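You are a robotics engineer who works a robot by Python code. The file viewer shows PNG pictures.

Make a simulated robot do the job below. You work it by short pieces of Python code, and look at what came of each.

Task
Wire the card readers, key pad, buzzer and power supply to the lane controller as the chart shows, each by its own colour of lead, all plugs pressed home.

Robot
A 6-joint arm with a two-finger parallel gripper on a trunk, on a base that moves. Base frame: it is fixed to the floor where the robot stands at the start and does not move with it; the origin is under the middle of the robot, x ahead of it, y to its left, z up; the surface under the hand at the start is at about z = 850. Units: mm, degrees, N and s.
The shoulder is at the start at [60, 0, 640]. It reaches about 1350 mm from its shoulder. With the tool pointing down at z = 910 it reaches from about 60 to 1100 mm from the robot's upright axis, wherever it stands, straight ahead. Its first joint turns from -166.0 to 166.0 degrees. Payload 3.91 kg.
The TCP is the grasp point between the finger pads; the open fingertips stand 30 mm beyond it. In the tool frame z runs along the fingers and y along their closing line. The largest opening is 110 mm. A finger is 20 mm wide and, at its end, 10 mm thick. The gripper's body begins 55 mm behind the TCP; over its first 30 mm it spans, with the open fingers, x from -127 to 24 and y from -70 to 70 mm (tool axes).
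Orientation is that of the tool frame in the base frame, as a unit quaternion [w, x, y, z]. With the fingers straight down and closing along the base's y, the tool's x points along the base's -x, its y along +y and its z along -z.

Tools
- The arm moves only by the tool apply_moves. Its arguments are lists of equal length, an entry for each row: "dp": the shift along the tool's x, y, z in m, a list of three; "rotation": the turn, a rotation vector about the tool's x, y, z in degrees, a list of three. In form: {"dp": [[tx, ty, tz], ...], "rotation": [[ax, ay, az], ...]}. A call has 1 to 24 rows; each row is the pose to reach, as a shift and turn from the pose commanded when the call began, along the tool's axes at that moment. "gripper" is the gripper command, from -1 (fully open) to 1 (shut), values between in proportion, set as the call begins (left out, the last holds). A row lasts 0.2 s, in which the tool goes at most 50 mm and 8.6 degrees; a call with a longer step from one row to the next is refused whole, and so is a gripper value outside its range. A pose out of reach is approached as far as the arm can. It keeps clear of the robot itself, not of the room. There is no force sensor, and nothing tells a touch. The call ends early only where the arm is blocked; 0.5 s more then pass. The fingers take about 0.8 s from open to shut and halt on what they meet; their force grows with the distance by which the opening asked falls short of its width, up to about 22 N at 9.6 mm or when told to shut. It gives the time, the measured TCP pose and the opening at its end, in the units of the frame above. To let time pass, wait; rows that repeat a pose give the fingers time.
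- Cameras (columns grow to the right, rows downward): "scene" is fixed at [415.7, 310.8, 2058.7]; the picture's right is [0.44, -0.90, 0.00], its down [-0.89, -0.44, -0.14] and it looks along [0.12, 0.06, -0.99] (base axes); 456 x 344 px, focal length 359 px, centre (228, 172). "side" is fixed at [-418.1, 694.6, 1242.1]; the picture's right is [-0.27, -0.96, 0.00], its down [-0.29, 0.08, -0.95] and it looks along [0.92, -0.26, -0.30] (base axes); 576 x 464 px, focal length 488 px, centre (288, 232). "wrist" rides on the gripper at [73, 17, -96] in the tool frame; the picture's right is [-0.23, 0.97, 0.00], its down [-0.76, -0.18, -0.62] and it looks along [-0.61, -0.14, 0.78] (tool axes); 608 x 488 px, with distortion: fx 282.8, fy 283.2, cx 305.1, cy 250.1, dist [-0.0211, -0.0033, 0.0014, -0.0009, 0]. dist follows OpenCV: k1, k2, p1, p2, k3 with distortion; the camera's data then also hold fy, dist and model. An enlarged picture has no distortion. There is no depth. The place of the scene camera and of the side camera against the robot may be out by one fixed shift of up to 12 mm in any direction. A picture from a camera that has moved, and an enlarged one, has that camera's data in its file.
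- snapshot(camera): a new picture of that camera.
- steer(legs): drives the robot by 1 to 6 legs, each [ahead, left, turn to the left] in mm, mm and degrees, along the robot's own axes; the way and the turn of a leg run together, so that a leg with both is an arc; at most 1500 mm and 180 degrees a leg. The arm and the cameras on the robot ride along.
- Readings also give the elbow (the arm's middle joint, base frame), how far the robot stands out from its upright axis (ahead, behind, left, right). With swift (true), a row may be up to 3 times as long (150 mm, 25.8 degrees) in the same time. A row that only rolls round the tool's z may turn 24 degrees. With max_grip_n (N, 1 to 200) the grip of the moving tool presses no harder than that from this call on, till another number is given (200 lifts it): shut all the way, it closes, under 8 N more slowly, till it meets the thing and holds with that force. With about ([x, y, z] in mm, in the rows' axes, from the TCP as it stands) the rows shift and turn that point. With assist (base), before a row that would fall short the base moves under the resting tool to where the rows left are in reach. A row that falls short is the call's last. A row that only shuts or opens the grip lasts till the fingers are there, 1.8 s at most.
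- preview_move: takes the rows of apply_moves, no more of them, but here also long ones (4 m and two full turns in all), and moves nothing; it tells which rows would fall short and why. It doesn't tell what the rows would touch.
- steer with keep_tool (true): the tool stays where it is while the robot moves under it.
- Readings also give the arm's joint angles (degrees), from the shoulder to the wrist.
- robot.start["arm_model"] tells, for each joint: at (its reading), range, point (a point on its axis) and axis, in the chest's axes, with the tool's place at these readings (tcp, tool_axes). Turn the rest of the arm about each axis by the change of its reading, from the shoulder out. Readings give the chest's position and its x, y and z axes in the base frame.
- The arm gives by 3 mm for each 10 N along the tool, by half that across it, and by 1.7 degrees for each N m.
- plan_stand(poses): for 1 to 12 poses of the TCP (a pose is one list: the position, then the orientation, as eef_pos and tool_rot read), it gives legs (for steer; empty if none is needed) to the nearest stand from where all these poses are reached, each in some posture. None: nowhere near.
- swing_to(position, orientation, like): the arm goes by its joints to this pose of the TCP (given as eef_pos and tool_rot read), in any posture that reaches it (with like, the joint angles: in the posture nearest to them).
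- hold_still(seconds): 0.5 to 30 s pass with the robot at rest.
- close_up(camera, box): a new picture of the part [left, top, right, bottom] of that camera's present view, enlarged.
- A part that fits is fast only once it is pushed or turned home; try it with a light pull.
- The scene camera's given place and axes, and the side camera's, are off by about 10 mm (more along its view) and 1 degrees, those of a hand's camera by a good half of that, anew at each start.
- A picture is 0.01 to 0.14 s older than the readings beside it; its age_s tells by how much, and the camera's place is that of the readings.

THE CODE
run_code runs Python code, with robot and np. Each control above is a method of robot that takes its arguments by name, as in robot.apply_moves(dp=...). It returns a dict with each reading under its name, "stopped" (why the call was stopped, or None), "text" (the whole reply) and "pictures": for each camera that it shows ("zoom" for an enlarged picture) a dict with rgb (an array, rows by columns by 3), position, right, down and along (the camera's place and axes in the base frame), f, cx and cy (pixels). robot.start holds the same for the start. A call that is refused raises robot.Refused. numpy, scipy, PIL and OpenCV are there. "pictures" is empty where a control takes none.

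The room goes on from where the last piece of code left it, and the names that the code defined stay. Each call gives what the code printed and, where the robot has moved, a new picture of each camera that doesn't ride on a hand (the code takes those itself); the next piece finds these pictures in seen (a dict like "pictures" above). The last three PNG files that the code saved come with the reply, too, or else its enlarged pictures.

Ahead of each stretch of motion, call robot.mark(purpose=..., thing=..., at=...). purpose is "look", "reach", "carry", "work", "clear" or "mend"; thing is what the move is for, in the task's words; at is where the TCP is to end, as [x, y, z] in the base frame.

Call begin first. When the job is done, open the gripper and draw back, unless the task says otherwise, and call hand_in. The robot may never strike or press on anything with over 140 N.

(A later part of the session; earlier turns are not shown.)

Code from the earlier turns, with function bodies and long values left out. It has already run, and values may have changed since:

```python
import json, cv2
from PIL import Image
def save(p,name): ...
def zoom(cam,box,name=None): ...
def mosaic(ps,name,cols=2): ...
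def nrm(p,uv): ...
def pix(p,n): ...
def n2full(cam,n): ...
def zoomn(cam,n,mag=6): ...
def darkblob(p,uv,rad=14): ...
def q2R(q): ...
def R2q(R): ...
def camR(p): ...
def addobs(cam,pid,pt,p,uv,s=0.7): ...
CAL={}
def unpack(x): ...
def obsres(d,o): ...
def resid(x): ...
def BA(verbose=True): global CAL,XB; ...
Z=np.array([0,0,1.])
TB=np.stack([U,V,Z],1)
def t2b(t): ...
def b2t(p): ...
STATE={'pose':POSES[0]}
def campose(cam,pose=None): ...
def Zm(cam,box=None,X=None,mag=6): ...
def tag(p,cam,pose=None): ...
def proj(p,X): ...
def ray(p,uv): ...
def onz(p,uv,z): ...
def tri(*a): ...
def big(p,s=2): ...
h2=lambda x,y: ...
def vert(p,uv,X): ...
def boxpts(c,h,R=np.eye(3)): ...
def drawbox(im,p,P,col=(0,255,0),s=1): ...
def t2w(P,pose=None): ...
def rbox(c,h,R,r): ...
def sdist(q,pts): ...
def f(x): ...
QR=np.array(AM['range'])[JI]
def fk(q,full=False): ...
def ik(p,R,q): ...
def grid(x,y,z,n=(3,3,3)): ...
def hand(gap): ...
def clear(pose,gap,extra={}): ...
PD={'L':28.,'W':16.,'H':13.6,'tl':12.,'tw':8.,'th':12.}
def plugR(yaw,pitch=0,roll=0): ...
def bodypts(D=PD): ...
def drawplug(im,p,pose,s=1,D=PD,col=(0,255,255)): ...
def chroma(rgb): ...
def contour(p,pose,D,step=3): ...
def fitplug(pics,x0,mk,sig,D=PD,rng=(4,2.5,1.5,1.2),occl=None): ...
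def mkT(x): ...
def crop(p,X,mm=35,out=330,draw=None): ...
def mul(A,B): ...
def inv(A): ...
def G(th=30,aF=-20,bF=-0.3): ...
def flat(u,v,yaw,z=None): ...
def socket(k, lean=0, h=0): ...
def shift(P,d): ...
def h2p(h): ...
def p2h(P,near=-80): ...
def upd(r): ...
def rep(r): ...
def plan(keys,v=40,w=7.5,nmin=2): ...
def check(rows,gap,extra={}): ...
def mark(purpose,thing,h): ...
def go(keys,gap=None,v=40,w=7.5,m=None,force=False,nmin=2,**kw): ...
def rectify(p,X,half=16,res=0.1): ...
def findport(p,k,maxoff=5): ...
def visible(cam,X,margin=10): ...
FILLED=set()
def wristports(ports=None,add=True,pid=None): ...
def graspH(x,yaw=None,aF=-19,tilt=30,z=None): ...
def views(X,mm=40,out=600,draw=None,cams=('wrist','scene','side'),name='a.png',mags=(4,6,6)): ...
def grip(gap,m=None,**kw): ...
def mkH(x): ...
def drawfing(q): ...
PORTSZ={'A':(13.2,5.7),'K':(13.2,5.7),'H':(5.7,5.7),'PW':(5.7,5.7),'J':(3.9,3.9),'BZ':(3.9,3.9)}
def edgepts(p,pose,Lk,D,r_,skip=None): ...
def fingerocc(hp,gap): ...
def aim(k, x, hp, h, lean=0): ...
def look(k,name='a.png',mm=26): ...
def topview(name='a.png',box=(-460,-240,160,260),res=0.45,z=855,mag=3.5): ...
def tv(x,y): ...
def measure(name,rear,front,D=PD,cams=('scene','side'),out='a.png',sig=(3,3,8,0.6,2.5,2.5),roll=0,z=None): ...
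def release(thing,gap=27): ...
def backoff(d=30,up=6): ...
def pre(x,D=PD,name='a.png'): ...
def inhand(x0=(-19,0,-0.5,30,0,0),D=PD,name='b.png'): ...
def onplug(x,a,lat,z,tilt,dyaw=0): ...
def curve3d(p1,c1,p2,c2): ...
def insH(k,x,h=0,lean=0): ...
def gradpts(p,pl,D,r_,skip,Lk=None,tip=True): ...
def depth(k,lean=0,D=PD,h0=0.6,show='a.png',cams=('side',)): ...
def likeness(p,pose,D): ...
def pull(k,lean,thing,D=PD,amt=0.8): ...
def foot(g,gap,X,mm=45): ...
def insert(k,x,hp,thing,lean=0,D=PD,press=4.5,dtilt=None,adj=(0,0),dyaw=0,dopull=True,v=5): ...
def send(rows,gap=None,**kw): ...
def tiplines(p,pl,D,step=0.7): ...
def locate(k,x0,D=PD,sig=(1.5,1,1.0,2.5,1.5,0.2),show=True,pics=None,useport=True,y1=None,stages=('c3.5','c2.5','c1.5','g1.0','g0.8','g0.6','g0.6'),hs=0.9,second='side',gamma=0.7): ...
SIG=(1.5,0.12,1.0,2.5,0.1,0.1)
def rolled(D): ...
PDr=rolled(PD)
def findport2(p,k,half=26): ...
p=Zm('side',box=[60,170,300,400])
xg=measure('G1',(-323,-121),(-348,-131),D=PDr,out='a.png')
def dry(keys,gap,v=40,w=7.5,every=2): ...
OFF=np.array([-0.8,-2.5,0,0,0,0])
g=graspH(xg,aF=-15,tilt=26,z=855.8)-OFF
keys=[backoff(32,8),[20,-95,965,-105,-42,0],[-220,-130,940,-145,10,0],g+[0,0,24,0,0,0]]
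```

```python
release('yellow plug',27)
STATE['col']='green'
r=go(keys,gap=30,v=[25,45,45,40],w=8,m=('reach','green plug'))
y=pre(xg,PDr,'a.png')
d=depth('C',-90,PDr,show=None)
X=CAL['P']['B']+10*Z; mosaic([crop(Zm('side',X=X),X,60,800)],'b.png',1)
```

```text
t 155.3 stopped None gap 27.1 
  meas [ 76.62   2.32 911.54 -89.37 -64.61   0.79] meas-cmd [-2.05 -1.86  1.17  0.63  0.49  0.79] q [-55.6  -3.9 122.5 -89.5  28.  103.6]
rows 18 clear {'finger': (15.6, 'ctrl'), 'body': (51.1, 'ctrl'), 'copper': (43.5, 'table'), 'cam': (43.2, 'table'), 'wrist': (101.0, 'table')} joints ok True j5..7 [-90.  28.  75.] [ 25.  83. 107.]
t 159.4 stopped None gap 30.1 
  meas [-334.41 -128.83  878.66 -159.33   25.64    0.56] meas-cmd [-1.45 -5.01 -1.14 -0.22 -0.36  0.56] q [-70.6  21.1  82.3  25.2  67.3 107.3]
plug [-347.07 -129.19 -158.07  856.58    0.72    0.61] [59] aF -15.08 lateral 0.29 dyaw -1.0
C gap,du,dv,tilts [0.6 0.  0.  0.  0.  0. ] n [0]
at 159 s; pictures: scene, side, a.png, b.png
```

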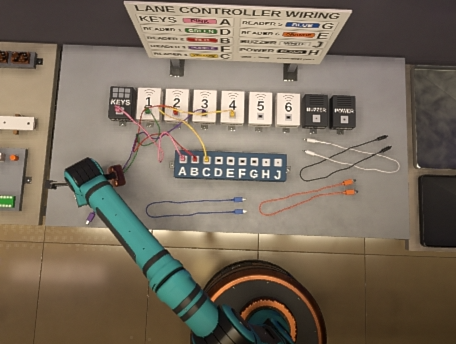

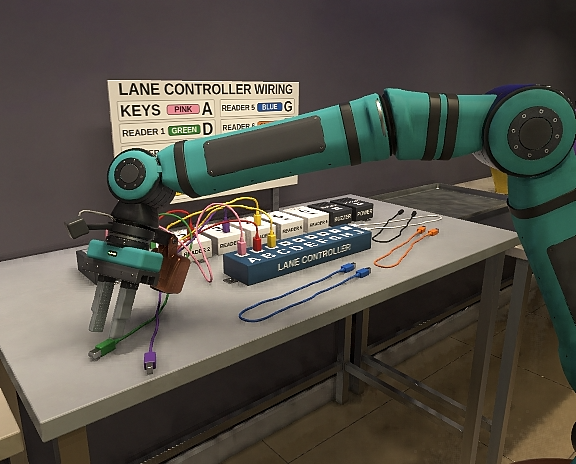

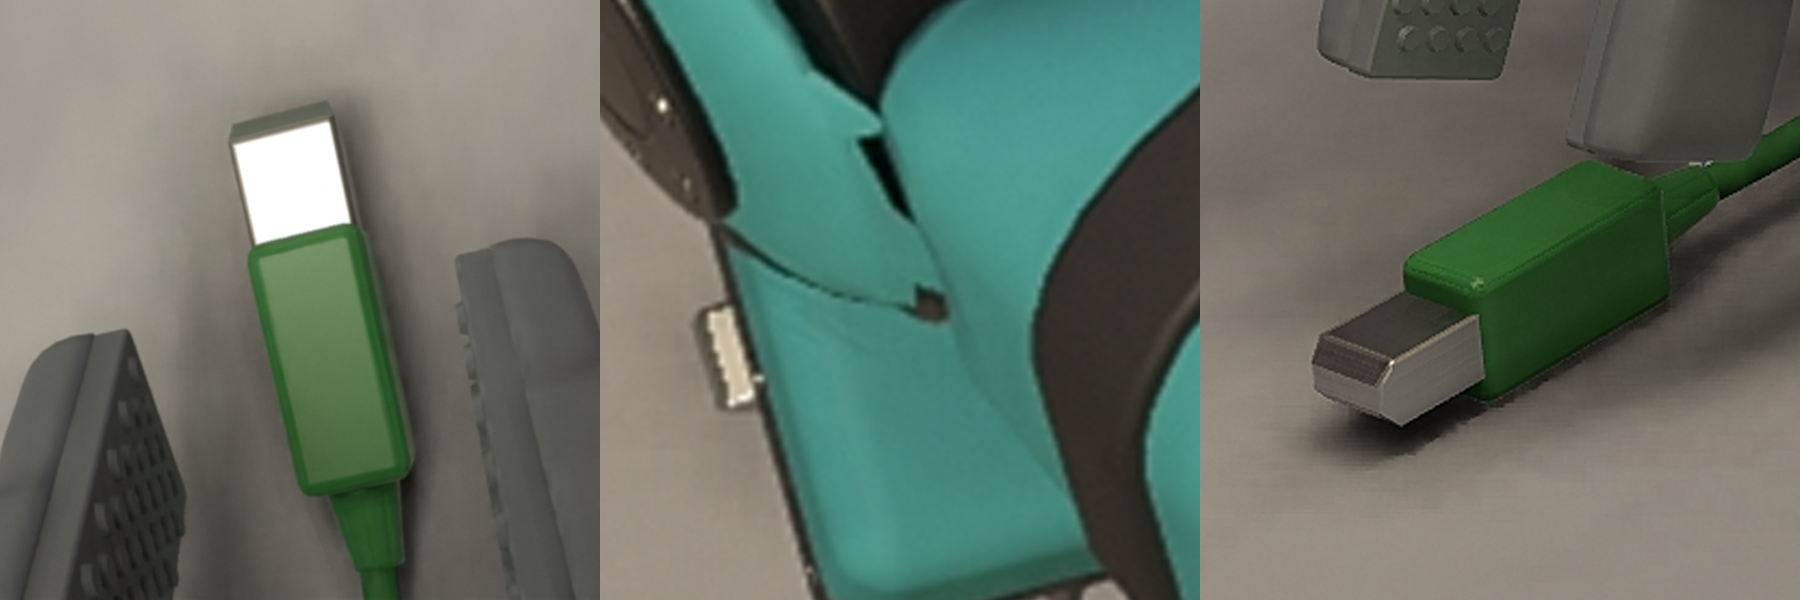

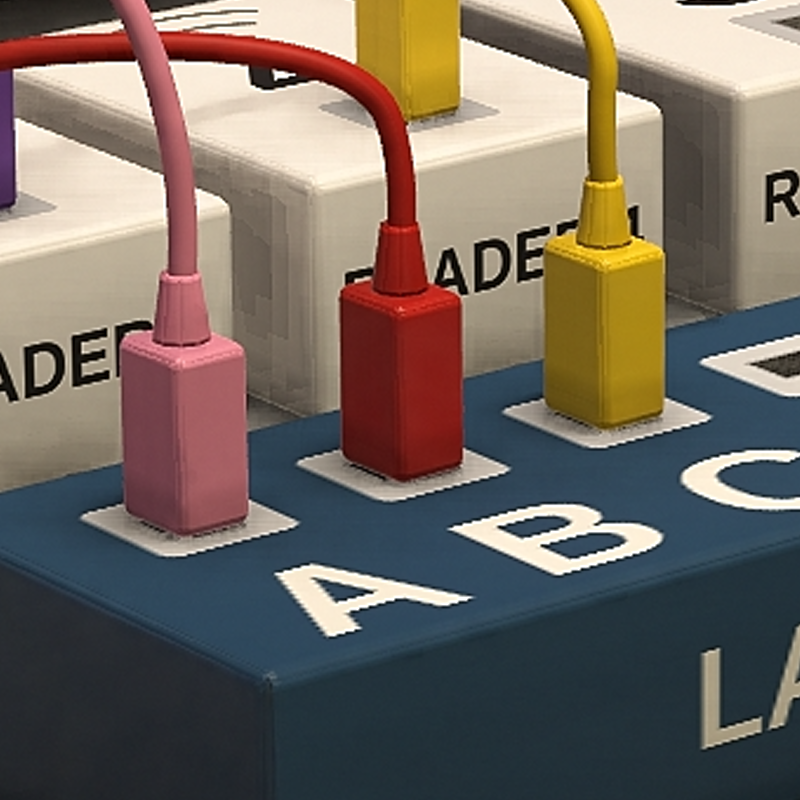

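```python
STATE['cmd']=(STATE['cmd'][0]+TB@np.array([-0.7,-2.5,0]),STATE['cmd'][1]); STATE['pose']=STATE['cmd']
y2=y.copy(); y2[:2]+=[-0.7,-2.5]
g=graspH(y2,aF=-15,tilt=26,z=855.8)
r=go([g],v=14,m=('reach','green plug'),force=True)
r=grip(0)
INH=inhand((-15,0,-1,26,0,0),PDr,'b.png')
```

```text
rows 3 clear {'finger': (2.4, 'table'), 'body': (72.7, 'table'), 'copper': (19.5, 'table'), 'cam': (157.6, 'table'), 'wrist': (147.1, 'table')} joints ok True j5..7 [ 26.  66. 105.] [ 26.  67. 106.]
t 160.7 stopped None gap 30.1 
  meas [-334.48 -125.81  854.86 -158.27   25.65    0.32] meas-cmd [-0.63  0.28 -0.94 -0.2  -0.35  0.32] q [-70.5  21.8  83.9  25.9  65.7 105. ]
t 161.2 stopped None gap 12.1 
  meas [-333.91 -125.6   855.17 -158.31   25.71    0.48] meas-cmd [-0.05  0.48 -0.63 -0.24 -0.29  0.48] q [-70.4  21.8  83.8  25.9  65.8 105. ]
inhand [-15.61   0.71  -0.98  26.    -1.26   2.73] [42] 0.32
at 161 s; pictures: scene, side, b.png
```

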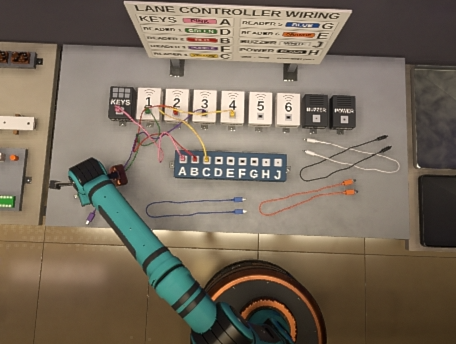

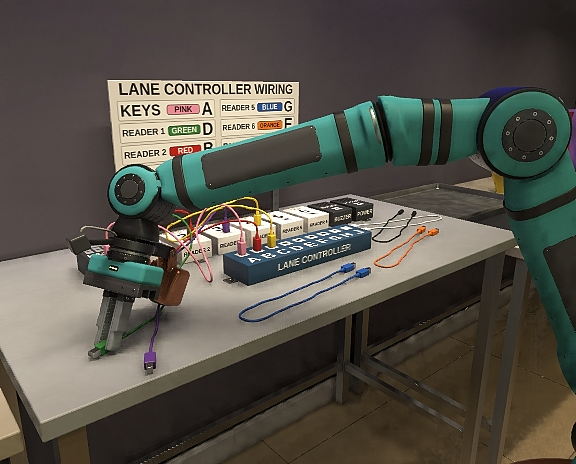

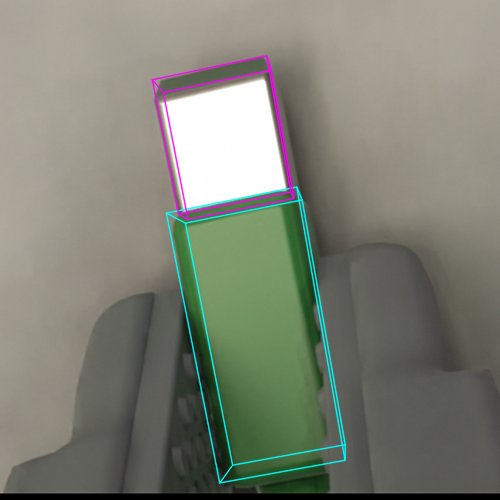

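```python
INH=np.array([-15.5,0,-1.2,25.5,0,0]); hov=insH('D',INH,22,-90); print(hov)
keys=[[-338,-112,885,-157,22,0],[-318,-35,975,-152,4,0],[-235,-5,1040,-135,-20,0],[-120,-15,1050,-115,-42,0]]
dry(keys+[[40,-20,1025,-96,-60,0],hov+[-8,-4,30,0,0,0],hov],12)
r=go(keys,v=30,w=7,m=('carry','green plug'))
p=Zm('side',box=[60,140,320,400]); Image.fromarray(p['rgb']).save('b.png')
topview('a.png',(-460,-240,200,260),0.6)
```

```text
[117.043   1.107 931.537 -90.    -64.5    -0.   ]
0 [-337. -118.  874. -157.   24.    0.] [-71.  23.  80.  23.  69. 107.] ('finger', (21.4, 'table'))
2 [-332.  -70.  935. -155.   13.    0.] [-71.  27.  65.  12.  83. 110.] ('finger', (83.2, 'table'))
4 [-311.  -28.  988. -150.    0.    0.] [-71.  32.  51.   0.  97. 107.] ('finger', (138.5, 'table'))
6 [-271.  -10. 1025. -142.  -11.    0.] [-71.  32.  48. -12. 102.  97.] ('finger', (174.0, 'table'))
8 [-224.   -5. 1042. -133.  -23.    0.] [-72.  27.  56. -23.  97.  88.] ('finger', (189.1, 'table'))
10 [-171.  -10. 1048. -123.  -33.    0.] [-72.  19.  70. -33.  86.  82.] ('finger', (193.5, 'table'))
12 [-107.  -16. 1050. -113.  -44.    0.] [-71.  10.  84. -43.  73.  78.] ('finger', (162.3, 'ctrl'))
14 [ -33.  -19. 1042. -104.  -53.    0.] [-68.   1.  99. -52.  58.  77.] ('finger', (139.9, 'ctrl'))
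16 [  39.  -20. 1025.  -96.  -60.    0.] [-62.  -6. 110. -61.  43.  78.] ('finger', (122.7, 'ctrl'))
18 [ 97.  -8. 982. -91. -64.   0.] [-54.  -8. 119. -74.  28.  86.] ('finger', (78.9, 'ctrl'))
20 [117.   1. 932. -90. -65.   0.] [-51.  -7. 123. -86.  24.  98.] ('finger', (28.5, 'ctrl'))
rows 15 clear {'finger': (16.8, 'table'), 'body': (88.6, 'table'), 'copper': (38.2, 'table'), 'cam': (171.1, 'table'), 'wrist': (164.1, 'table')} joints ok True j5..7 [-41.  68.  79.] [ 24. 101. 110.]
t 164.7 stopped None gap 12.0 
  meas [-120.73  -14.12 1049.06 -114.84  -41.58    0.64] meas-cmd [-0.73  0.88 -0.94  0.16  0.42  0.64] q [-71.5  12.   81.  -40.9  76.1  78.4]
at 165 s; pictures: scene, side, b.png, a.png
```

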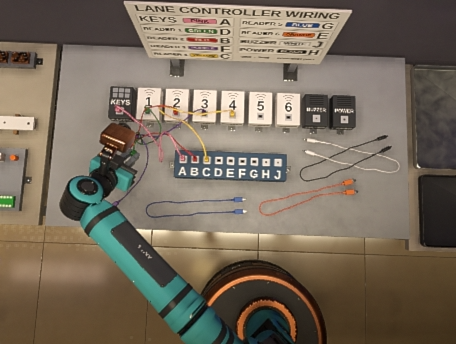

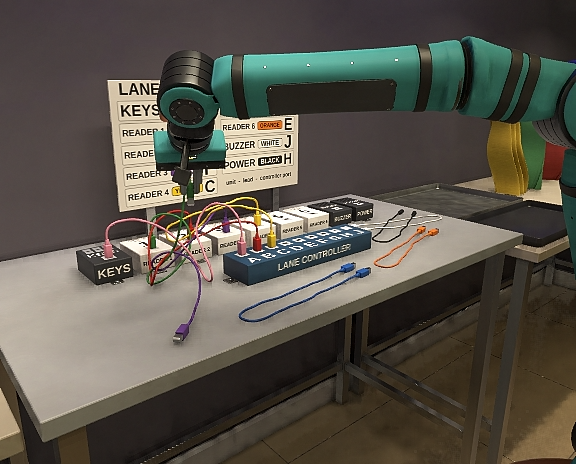

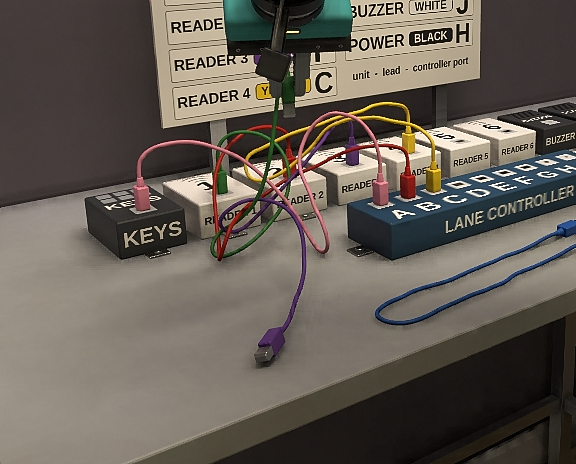

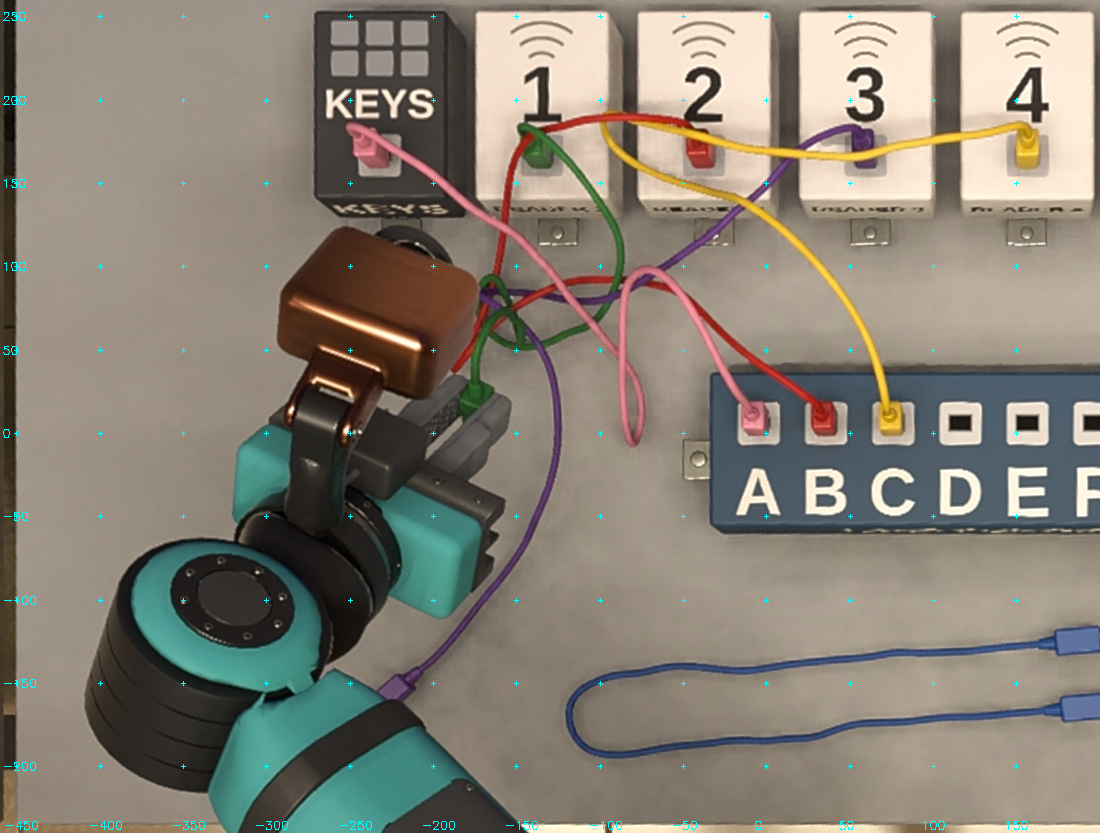

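```python
X=t2b([-150,60,900]); 
mosaic([crop(Zm('side',X=X,mag=5),X,110,900),crop(Zm('scene',X=X,mag=6),X,110,900)],'a.png',2)
p=robot.snapshot(camera='wrist')['pictures']['wrist']; Image.fromarray(p['rgb']).resize((1216,976)).save('b.png')
```

```text
at 165 s; pictures: a.png, b.png
```

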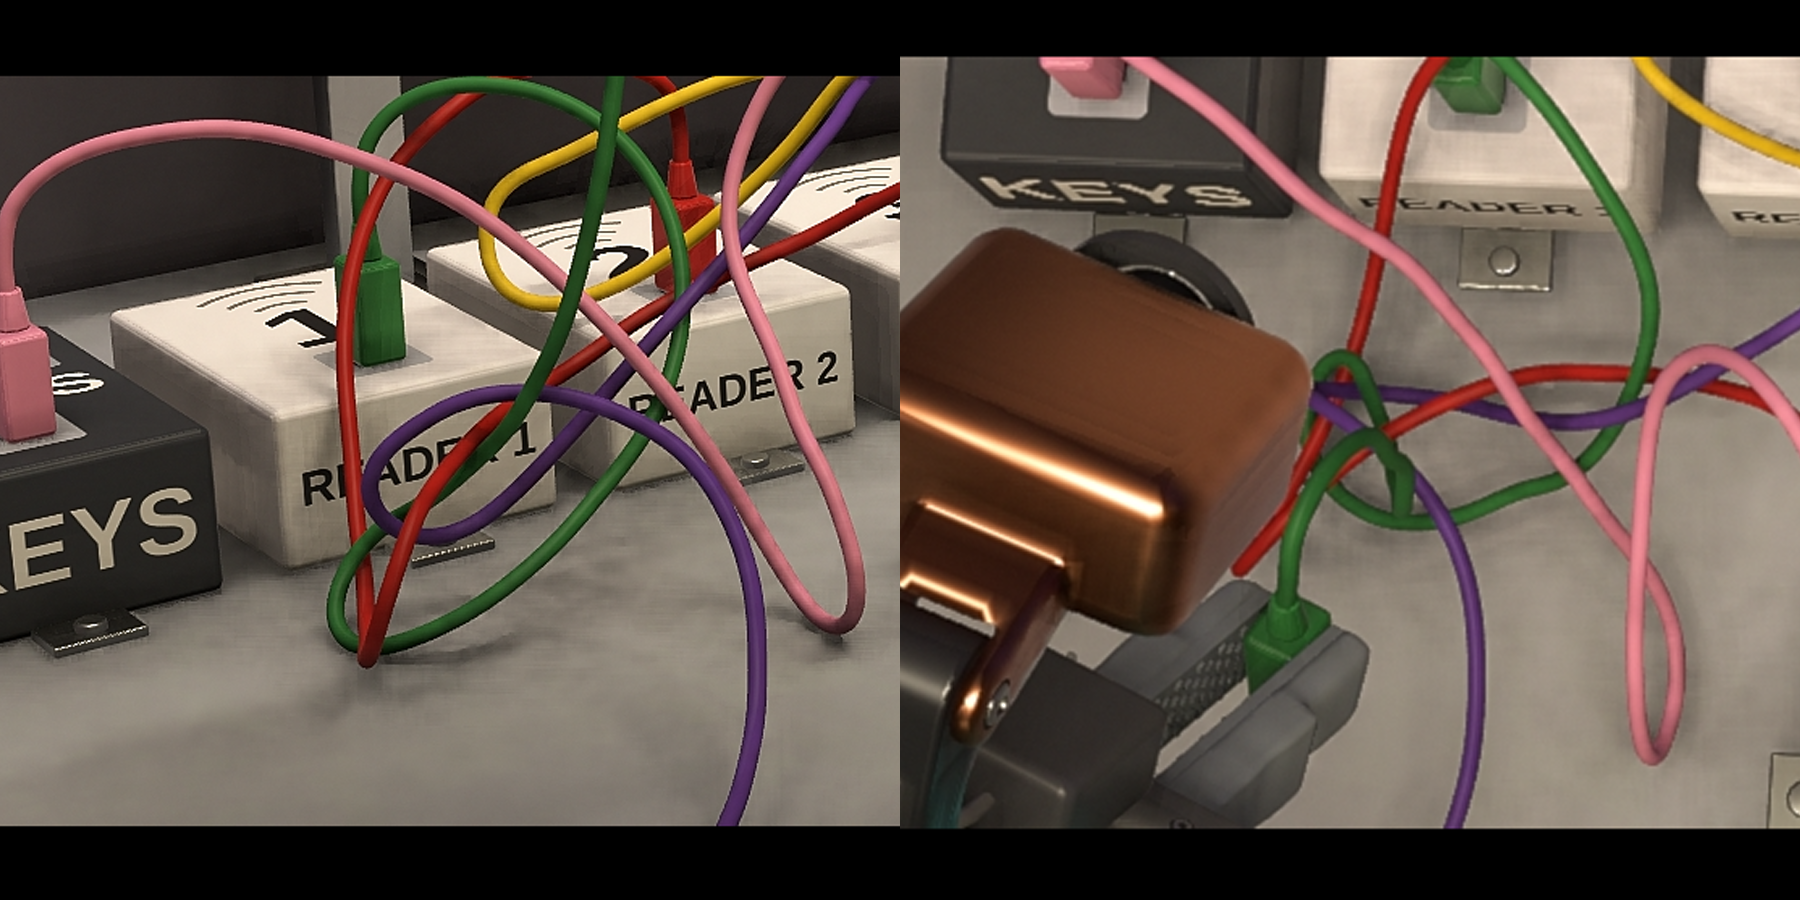

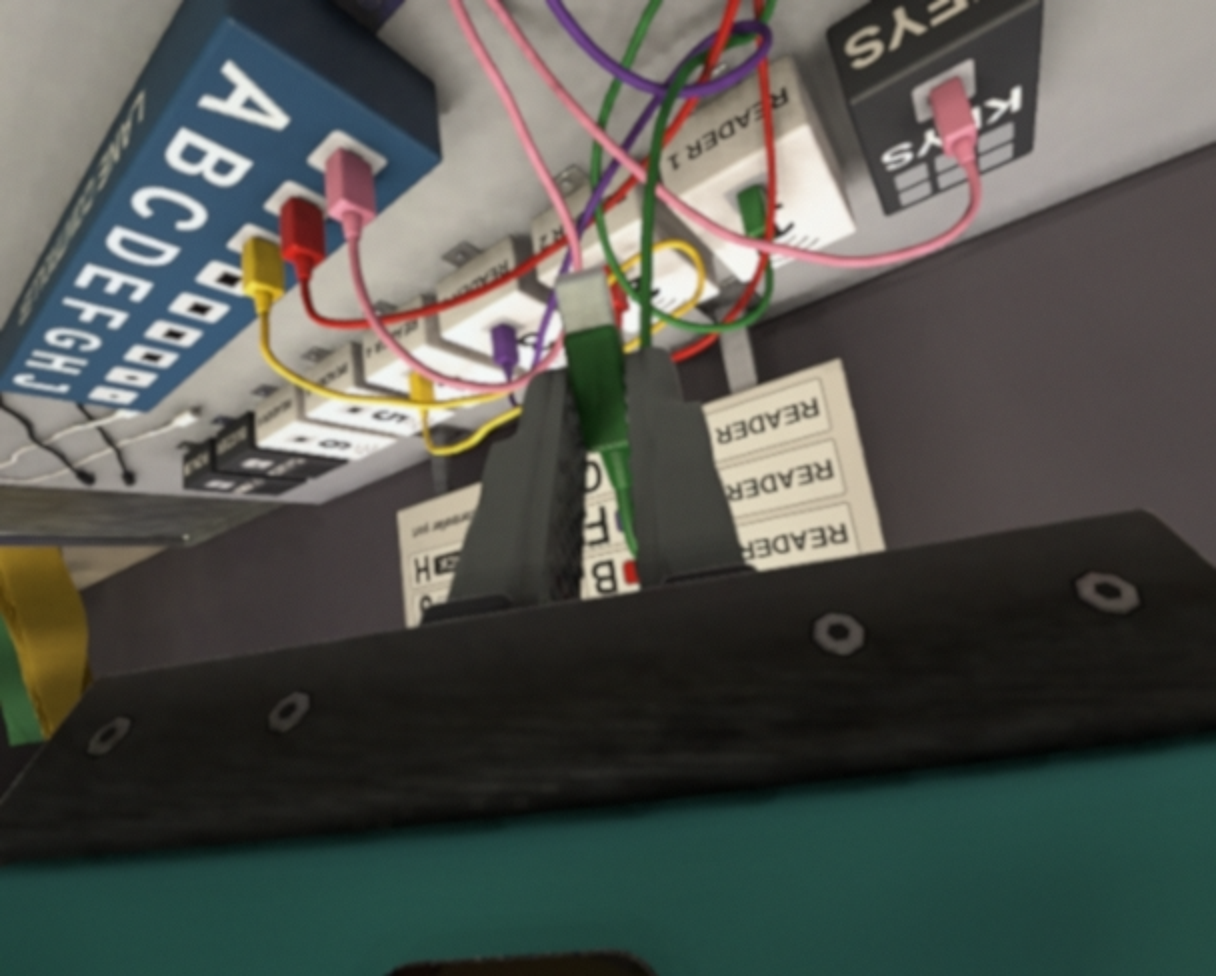

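```python
keys=[[30,-18,1025,-97,-59,0],hov+[-8,-4,34,0,0,0],hov]
r=go(keys,v=[26,22,14],w=7,m=('carry','green plug'))
if r['gripper_width' if 'gripper_width' in r else 'stopped'] is None or True:
    INH2,hp=locate('D',INH,D=PDr,sig=SIG)
X=t2b([-20,50,920]); mosaic([crop(Zm('side',X=X,mag=3),X,190,900),crop(Zm('scene',X=X,mag=3),X,190,900)],'b.png',2)
```

```text
rows 15 clear {'finger': (28.5, 'ctrl'), 'body': (58.5, 'ctrl'), 'copper': (150.3, 'ctrl'), 'cam': (57.8, 'table'), 'wrist': (115.8, 'table')} joints ok True j5..7 [-86.  24.  77.] [-43.  73.  98.]
t 168.6 stopped None gap 12.0 
  meas [115.55   0.1  931.99 -89.79 -64.3    0.18] meas-cmd [-1.5  -1.01  0.46  0.21  0.2   0.18] q [-51.6  -6.8 122.8 -85.   24.4  96.9]
code78:14: RuntimeWarning: Mean of empty slice.
  pr=lg[:,c-w:c+w+1].mean(1) if ax==0 else lg[c-w:c+w+1].mean(0)
numpy/_core/_methods.py:136: RuntimeWarning: invalid value encountered in divide
  ret = um.true_divide(
Traceback (most recent call last):
  File "code89", line 4, in <module>
    INH2,hp=locate('D',INH,D=PDr,sig=SIG)
            ~~~~~~^^^^^^^^^^^^^^^^^^^^^^^
  File "code50", line 7, in locate
    b,_=findport2(pk,k); uvp=proj(pk,CAL['P'][k]+b[0]*U+b[1]*V); print('port in wrist',np.round(b,2))
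        ~~~~~~~~~^^^^^^
  File "code78", line 13, in findport2
    c=int(round(j[1-ax])); w=max(3,int(Wd*10*(0.3 if a>8 else 0.12)))
          ~~~~~^^^^^^^^^
ValueError: cannot convert float NaN to integer
at 169 s; pictures: scene, side, 495_zoom.png, 496_zoom.png, 497_zoom.png
```

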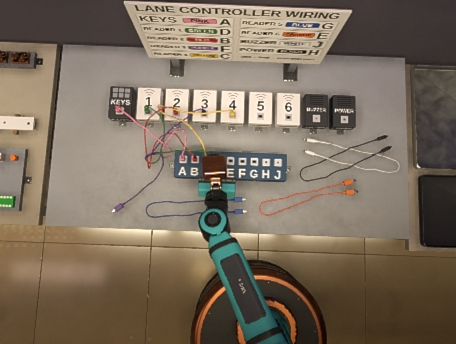

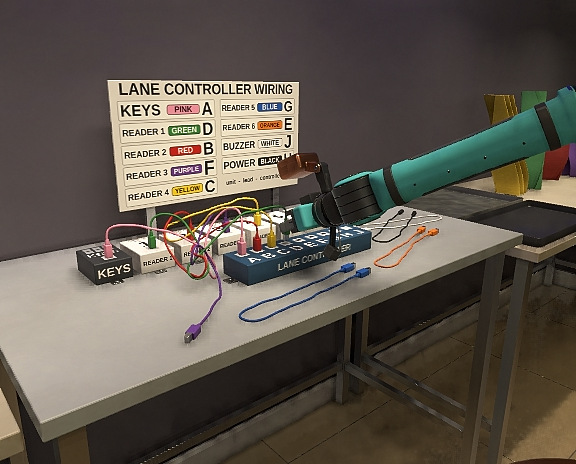

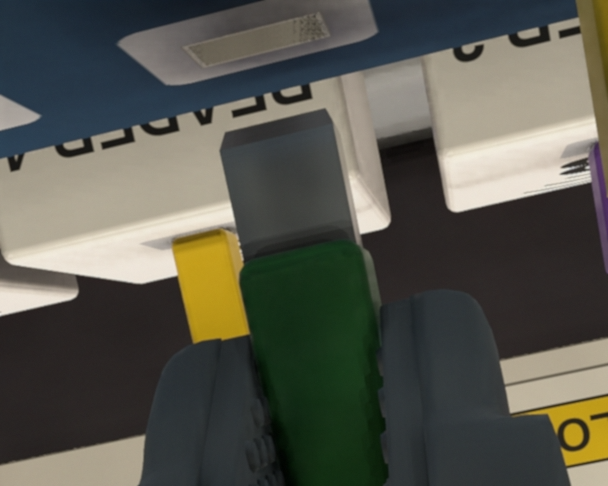

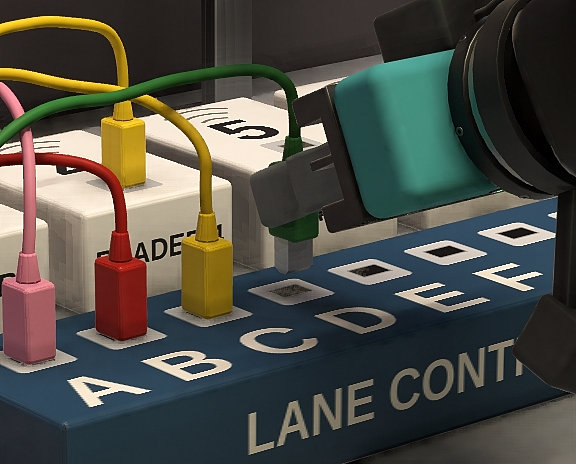

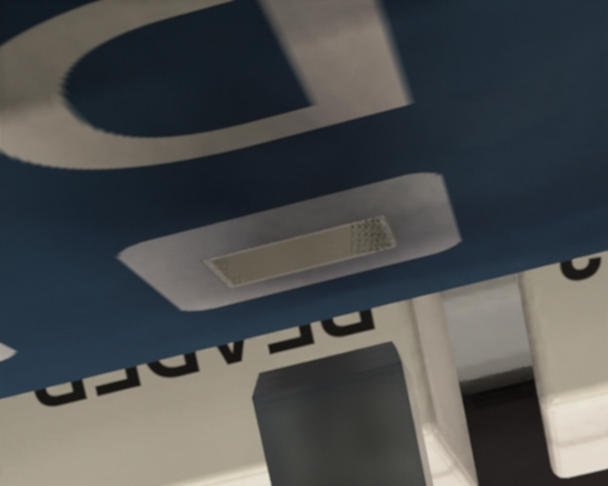

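```python
print(SIG, PORTSZ, STATE['tipmode'])
pk=Zm('wrist',X=CAL['P']['D'],mag=6); pk['pose']=STATE['cmd']
cs=[(205,262),(384,216),(397,246),(234,288)]
print([np.round(b2t(onz(pk,c,CAL['P']['D'][2]))-b2t(CAL['P']['D']),2) for c in cs])
im=pk['rgb'].copy()
for c in cs: cv2.circle(im,c,1,(255,0,0),-1)
Image.fromarray(im).resize((1216,972)).save('a.png')
```

```text
(1.5, 0.12, 1.0, 2.5, 0.1, 0.1) {'A': (13.2, 5.7), 'K': (13.2, 5.7), 'H': (5.7, 5.7), 'PW': (5.7, 5.7), 'J': (3.9, 3.9), 'BZ': (3.9, 3.9)} None
[array([ 7.6 , -1.87,  0.  ]), array([-6.56, -2.  ,  0.  ]), array([-6.48,  7.94,  0.  ]), array([7.4 , 8.26, 0.  ])]
at 169 s; pictures: a.png
```

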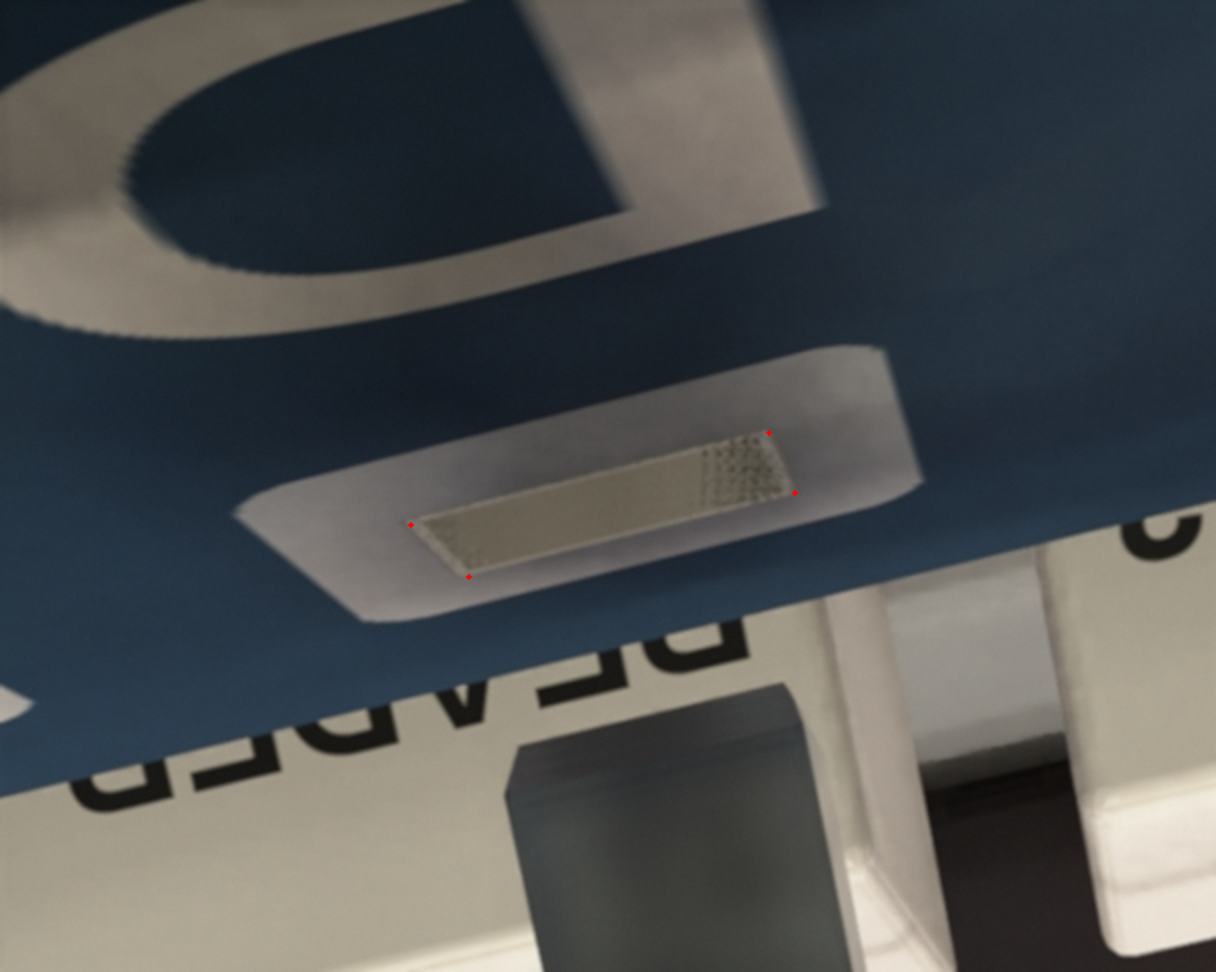

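```python
_fp2=findport2
def findport2(p,k,half=26):
    if STATE.get('portb') is not None: return np.array(STATE['portb']),None
    return _fp2(p,k,half)
STATE['portb']=[0.49,3.0,14,10]
INH2,hp=locate('D',INH,D=PDr,sig=SIG)
STATE['portb']=None
X=t2b([-20,50,920]); mosaic([crop(Zm('side',X=X,mag=3),X,190,900),crop(Zm('scene',X=X,mag=3),X,190,900)],'b.png',2)
```

```text
port in wrist [ 0.49  3.   14.   10.  ]
n [47, 47] inhand [-15.66   0.2   -1.93  25.27   0.08   0.  ] true-cmd [-0.22 -1.05 -0.43 -0.12  0.04 -0.14] dil [-0.13 -0.1   0.09  0.07 -0.04  0.38 -0.2   0.  ]
tip-socket [-0.01 -1.92  8.43] axis lean uv deg [ 0.02 -0.28] b dir -90.0
at 169 s; pictures: a.png, b.png
```

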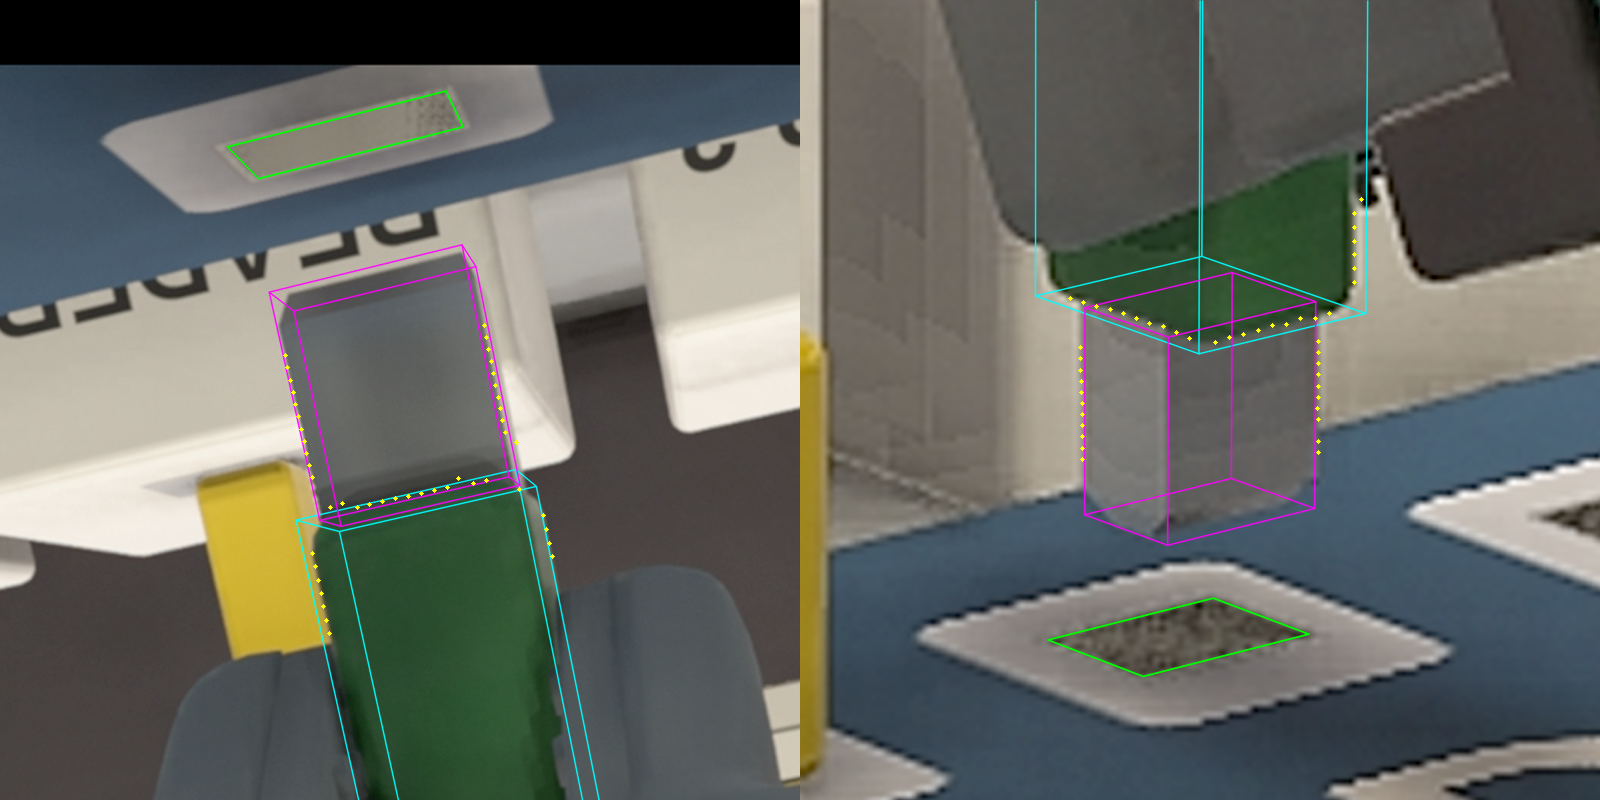

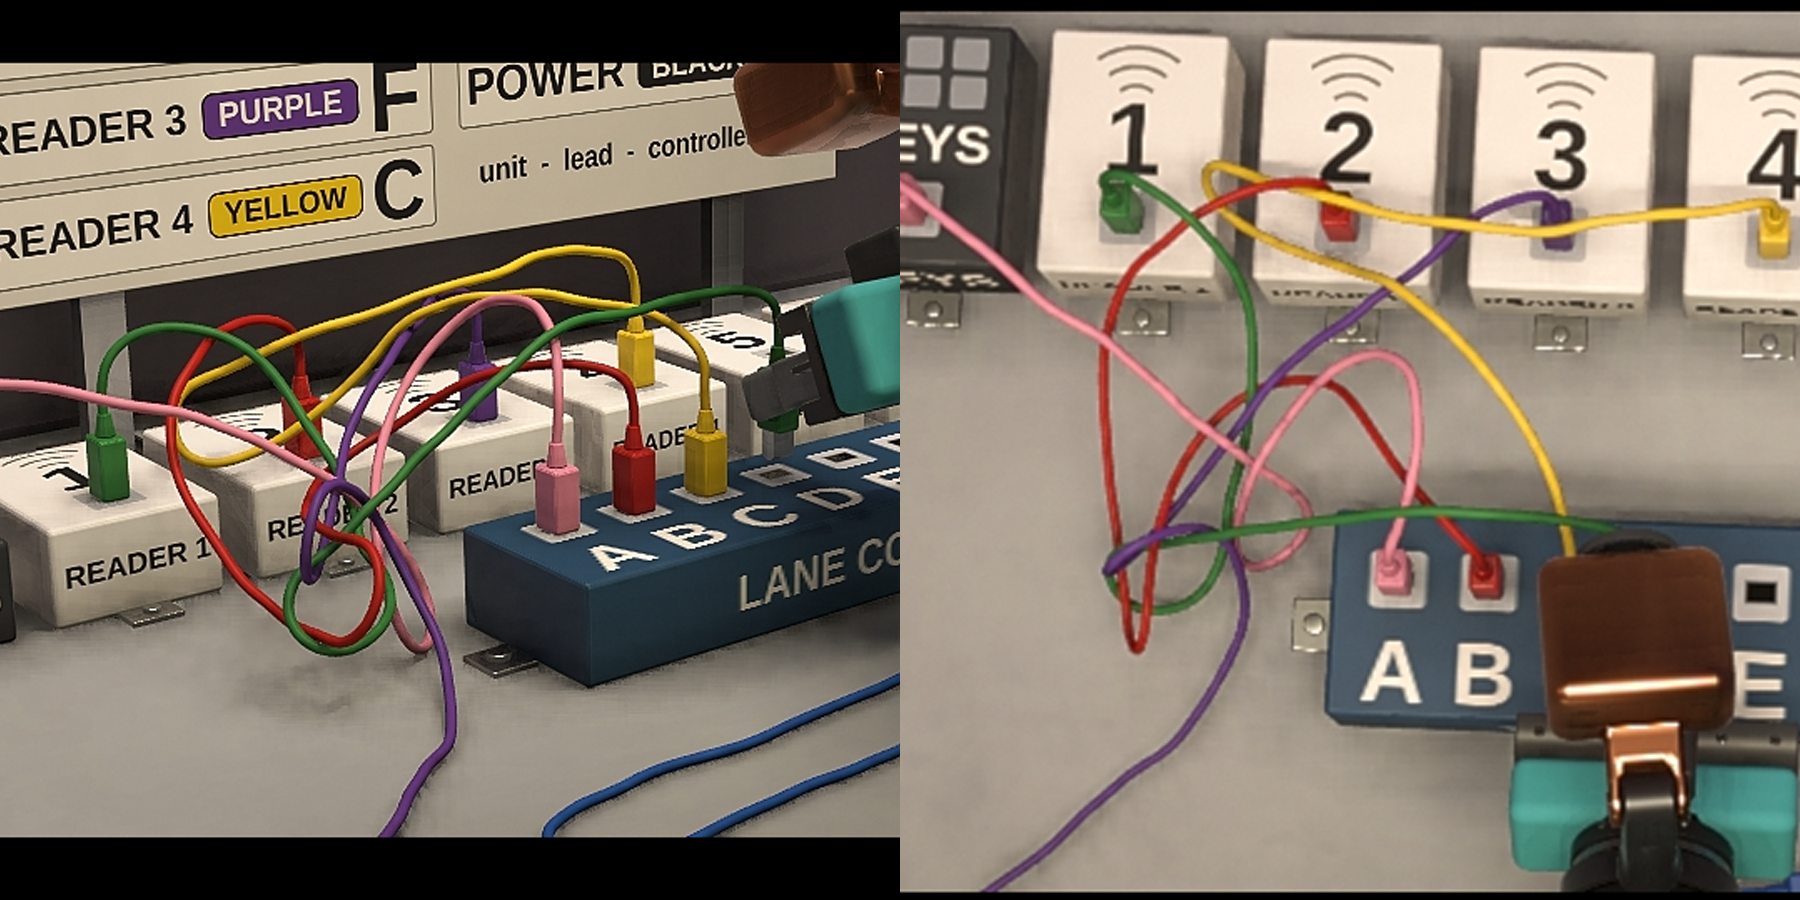

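```python
d=insert('D',INH2,hp,'green plug into port D',lean=-90,D=PDr,dtilt=-0.3,press=6,dopull=False); print(d)
```

```text
dtilt -0.3 k0 [117.06   2.88 910.12 -90.   -64.8    0.  ]
rows 8 clear {'finger': (1.1, 'ctrl'), 'body': (34.5, 'ctrl'), 'copper': (122.7, 'ctrl'), 'cam': (29.5, 'table'), 'wrist': (87.4, 'table')} joints ok True j5..7 [-95.  24. 100.] [-88.  24. 107.]
t 170.4 stopped None gap 12.0 
  meas [115.1    2.19 909.96 -89.69 -65.3    0.32] meas-cmd [-1.95 -0.69  5.84  0.31 -0.5   0.32] q [-51.6  -5.7 124.6 -93.8  24.7 106.1]
D gap,du,dv,tilts [-0.29 -0.08  0.01  0.07  0.04  0.02] n [17]
[-0.293 -0.083  0.014  0.066  0.042  0.02 ]
at 170 s; pictures: scene, side, b.png
```

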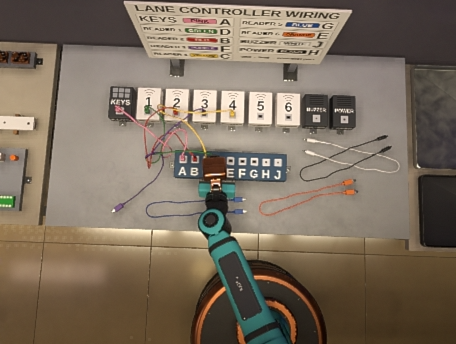

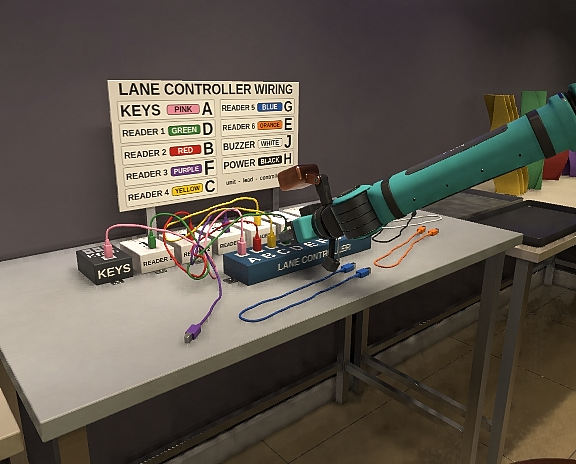

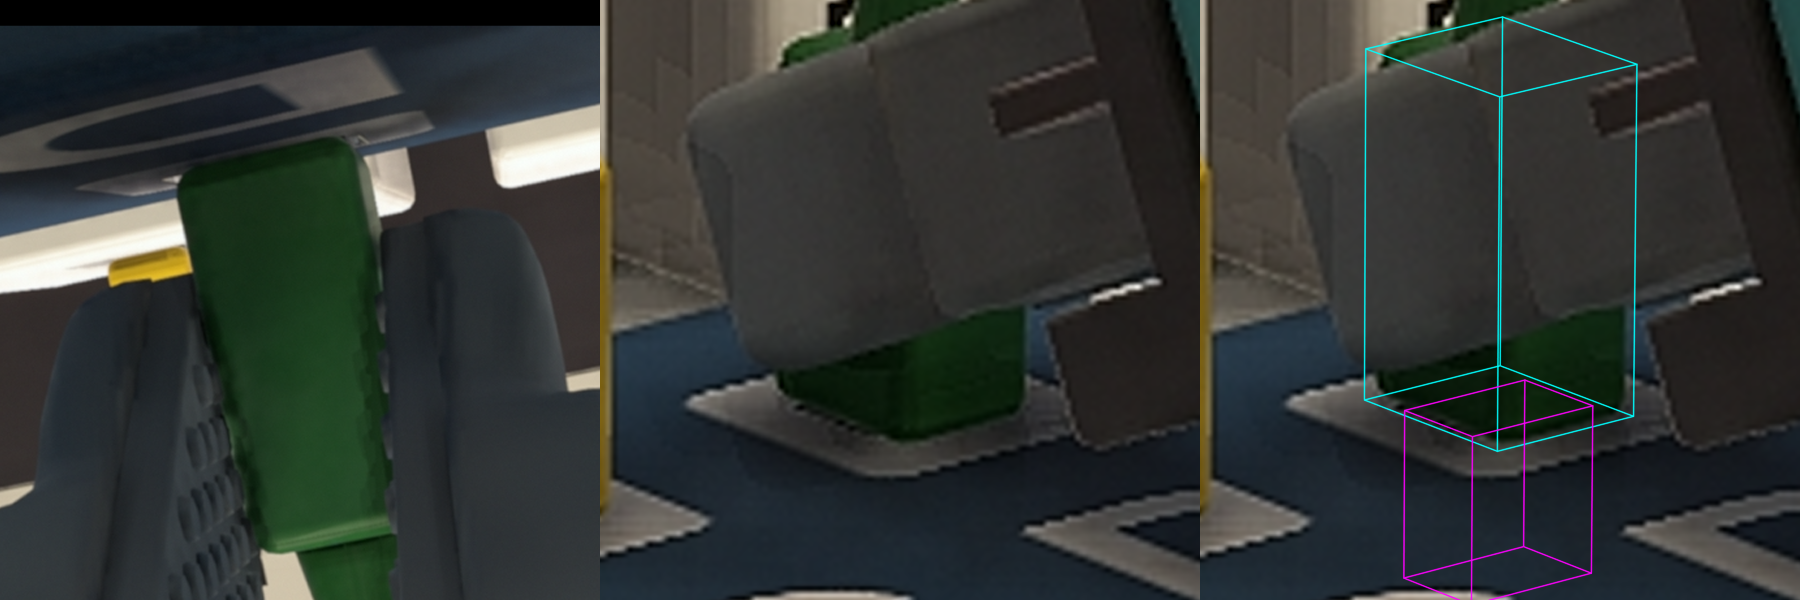

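```python
d=pull('D',-90,'green plug',PDr); print(d)
topview('b.png',(-320,-240,800,260),0.6)
```

```text
rows 4 clear {'finger': (2.3, 'ctrl'), 'body': (35.4, 'ctrl'), 'copper': (124.0, 'ctrl'), 'cam': (30.7, 'table'), 'wrist': (88.7, 'table')} joints ok True j5..7 [-94.  24. 105.] [-93.  24. 107.]
t 171.4 stopped None gap 12.0 
  meas [115.13   2.53 909.85 -89.36 -64.42   0.61] meas-cmd [-1.93 -0.35 -1.07  0.64  0.38  0.61] q [-51.5  -5.7 124.3 -90.9  24.4 103.2]
D gap,du,dv,tilts [-0.4  -0.09  0.02 -0.86  0.44  0.01] n [28]
[-0.402 -0.093  0.018 -0.864  0.442  0.008]
at 171 s; pictures: scene, side, a.png, b.png
```

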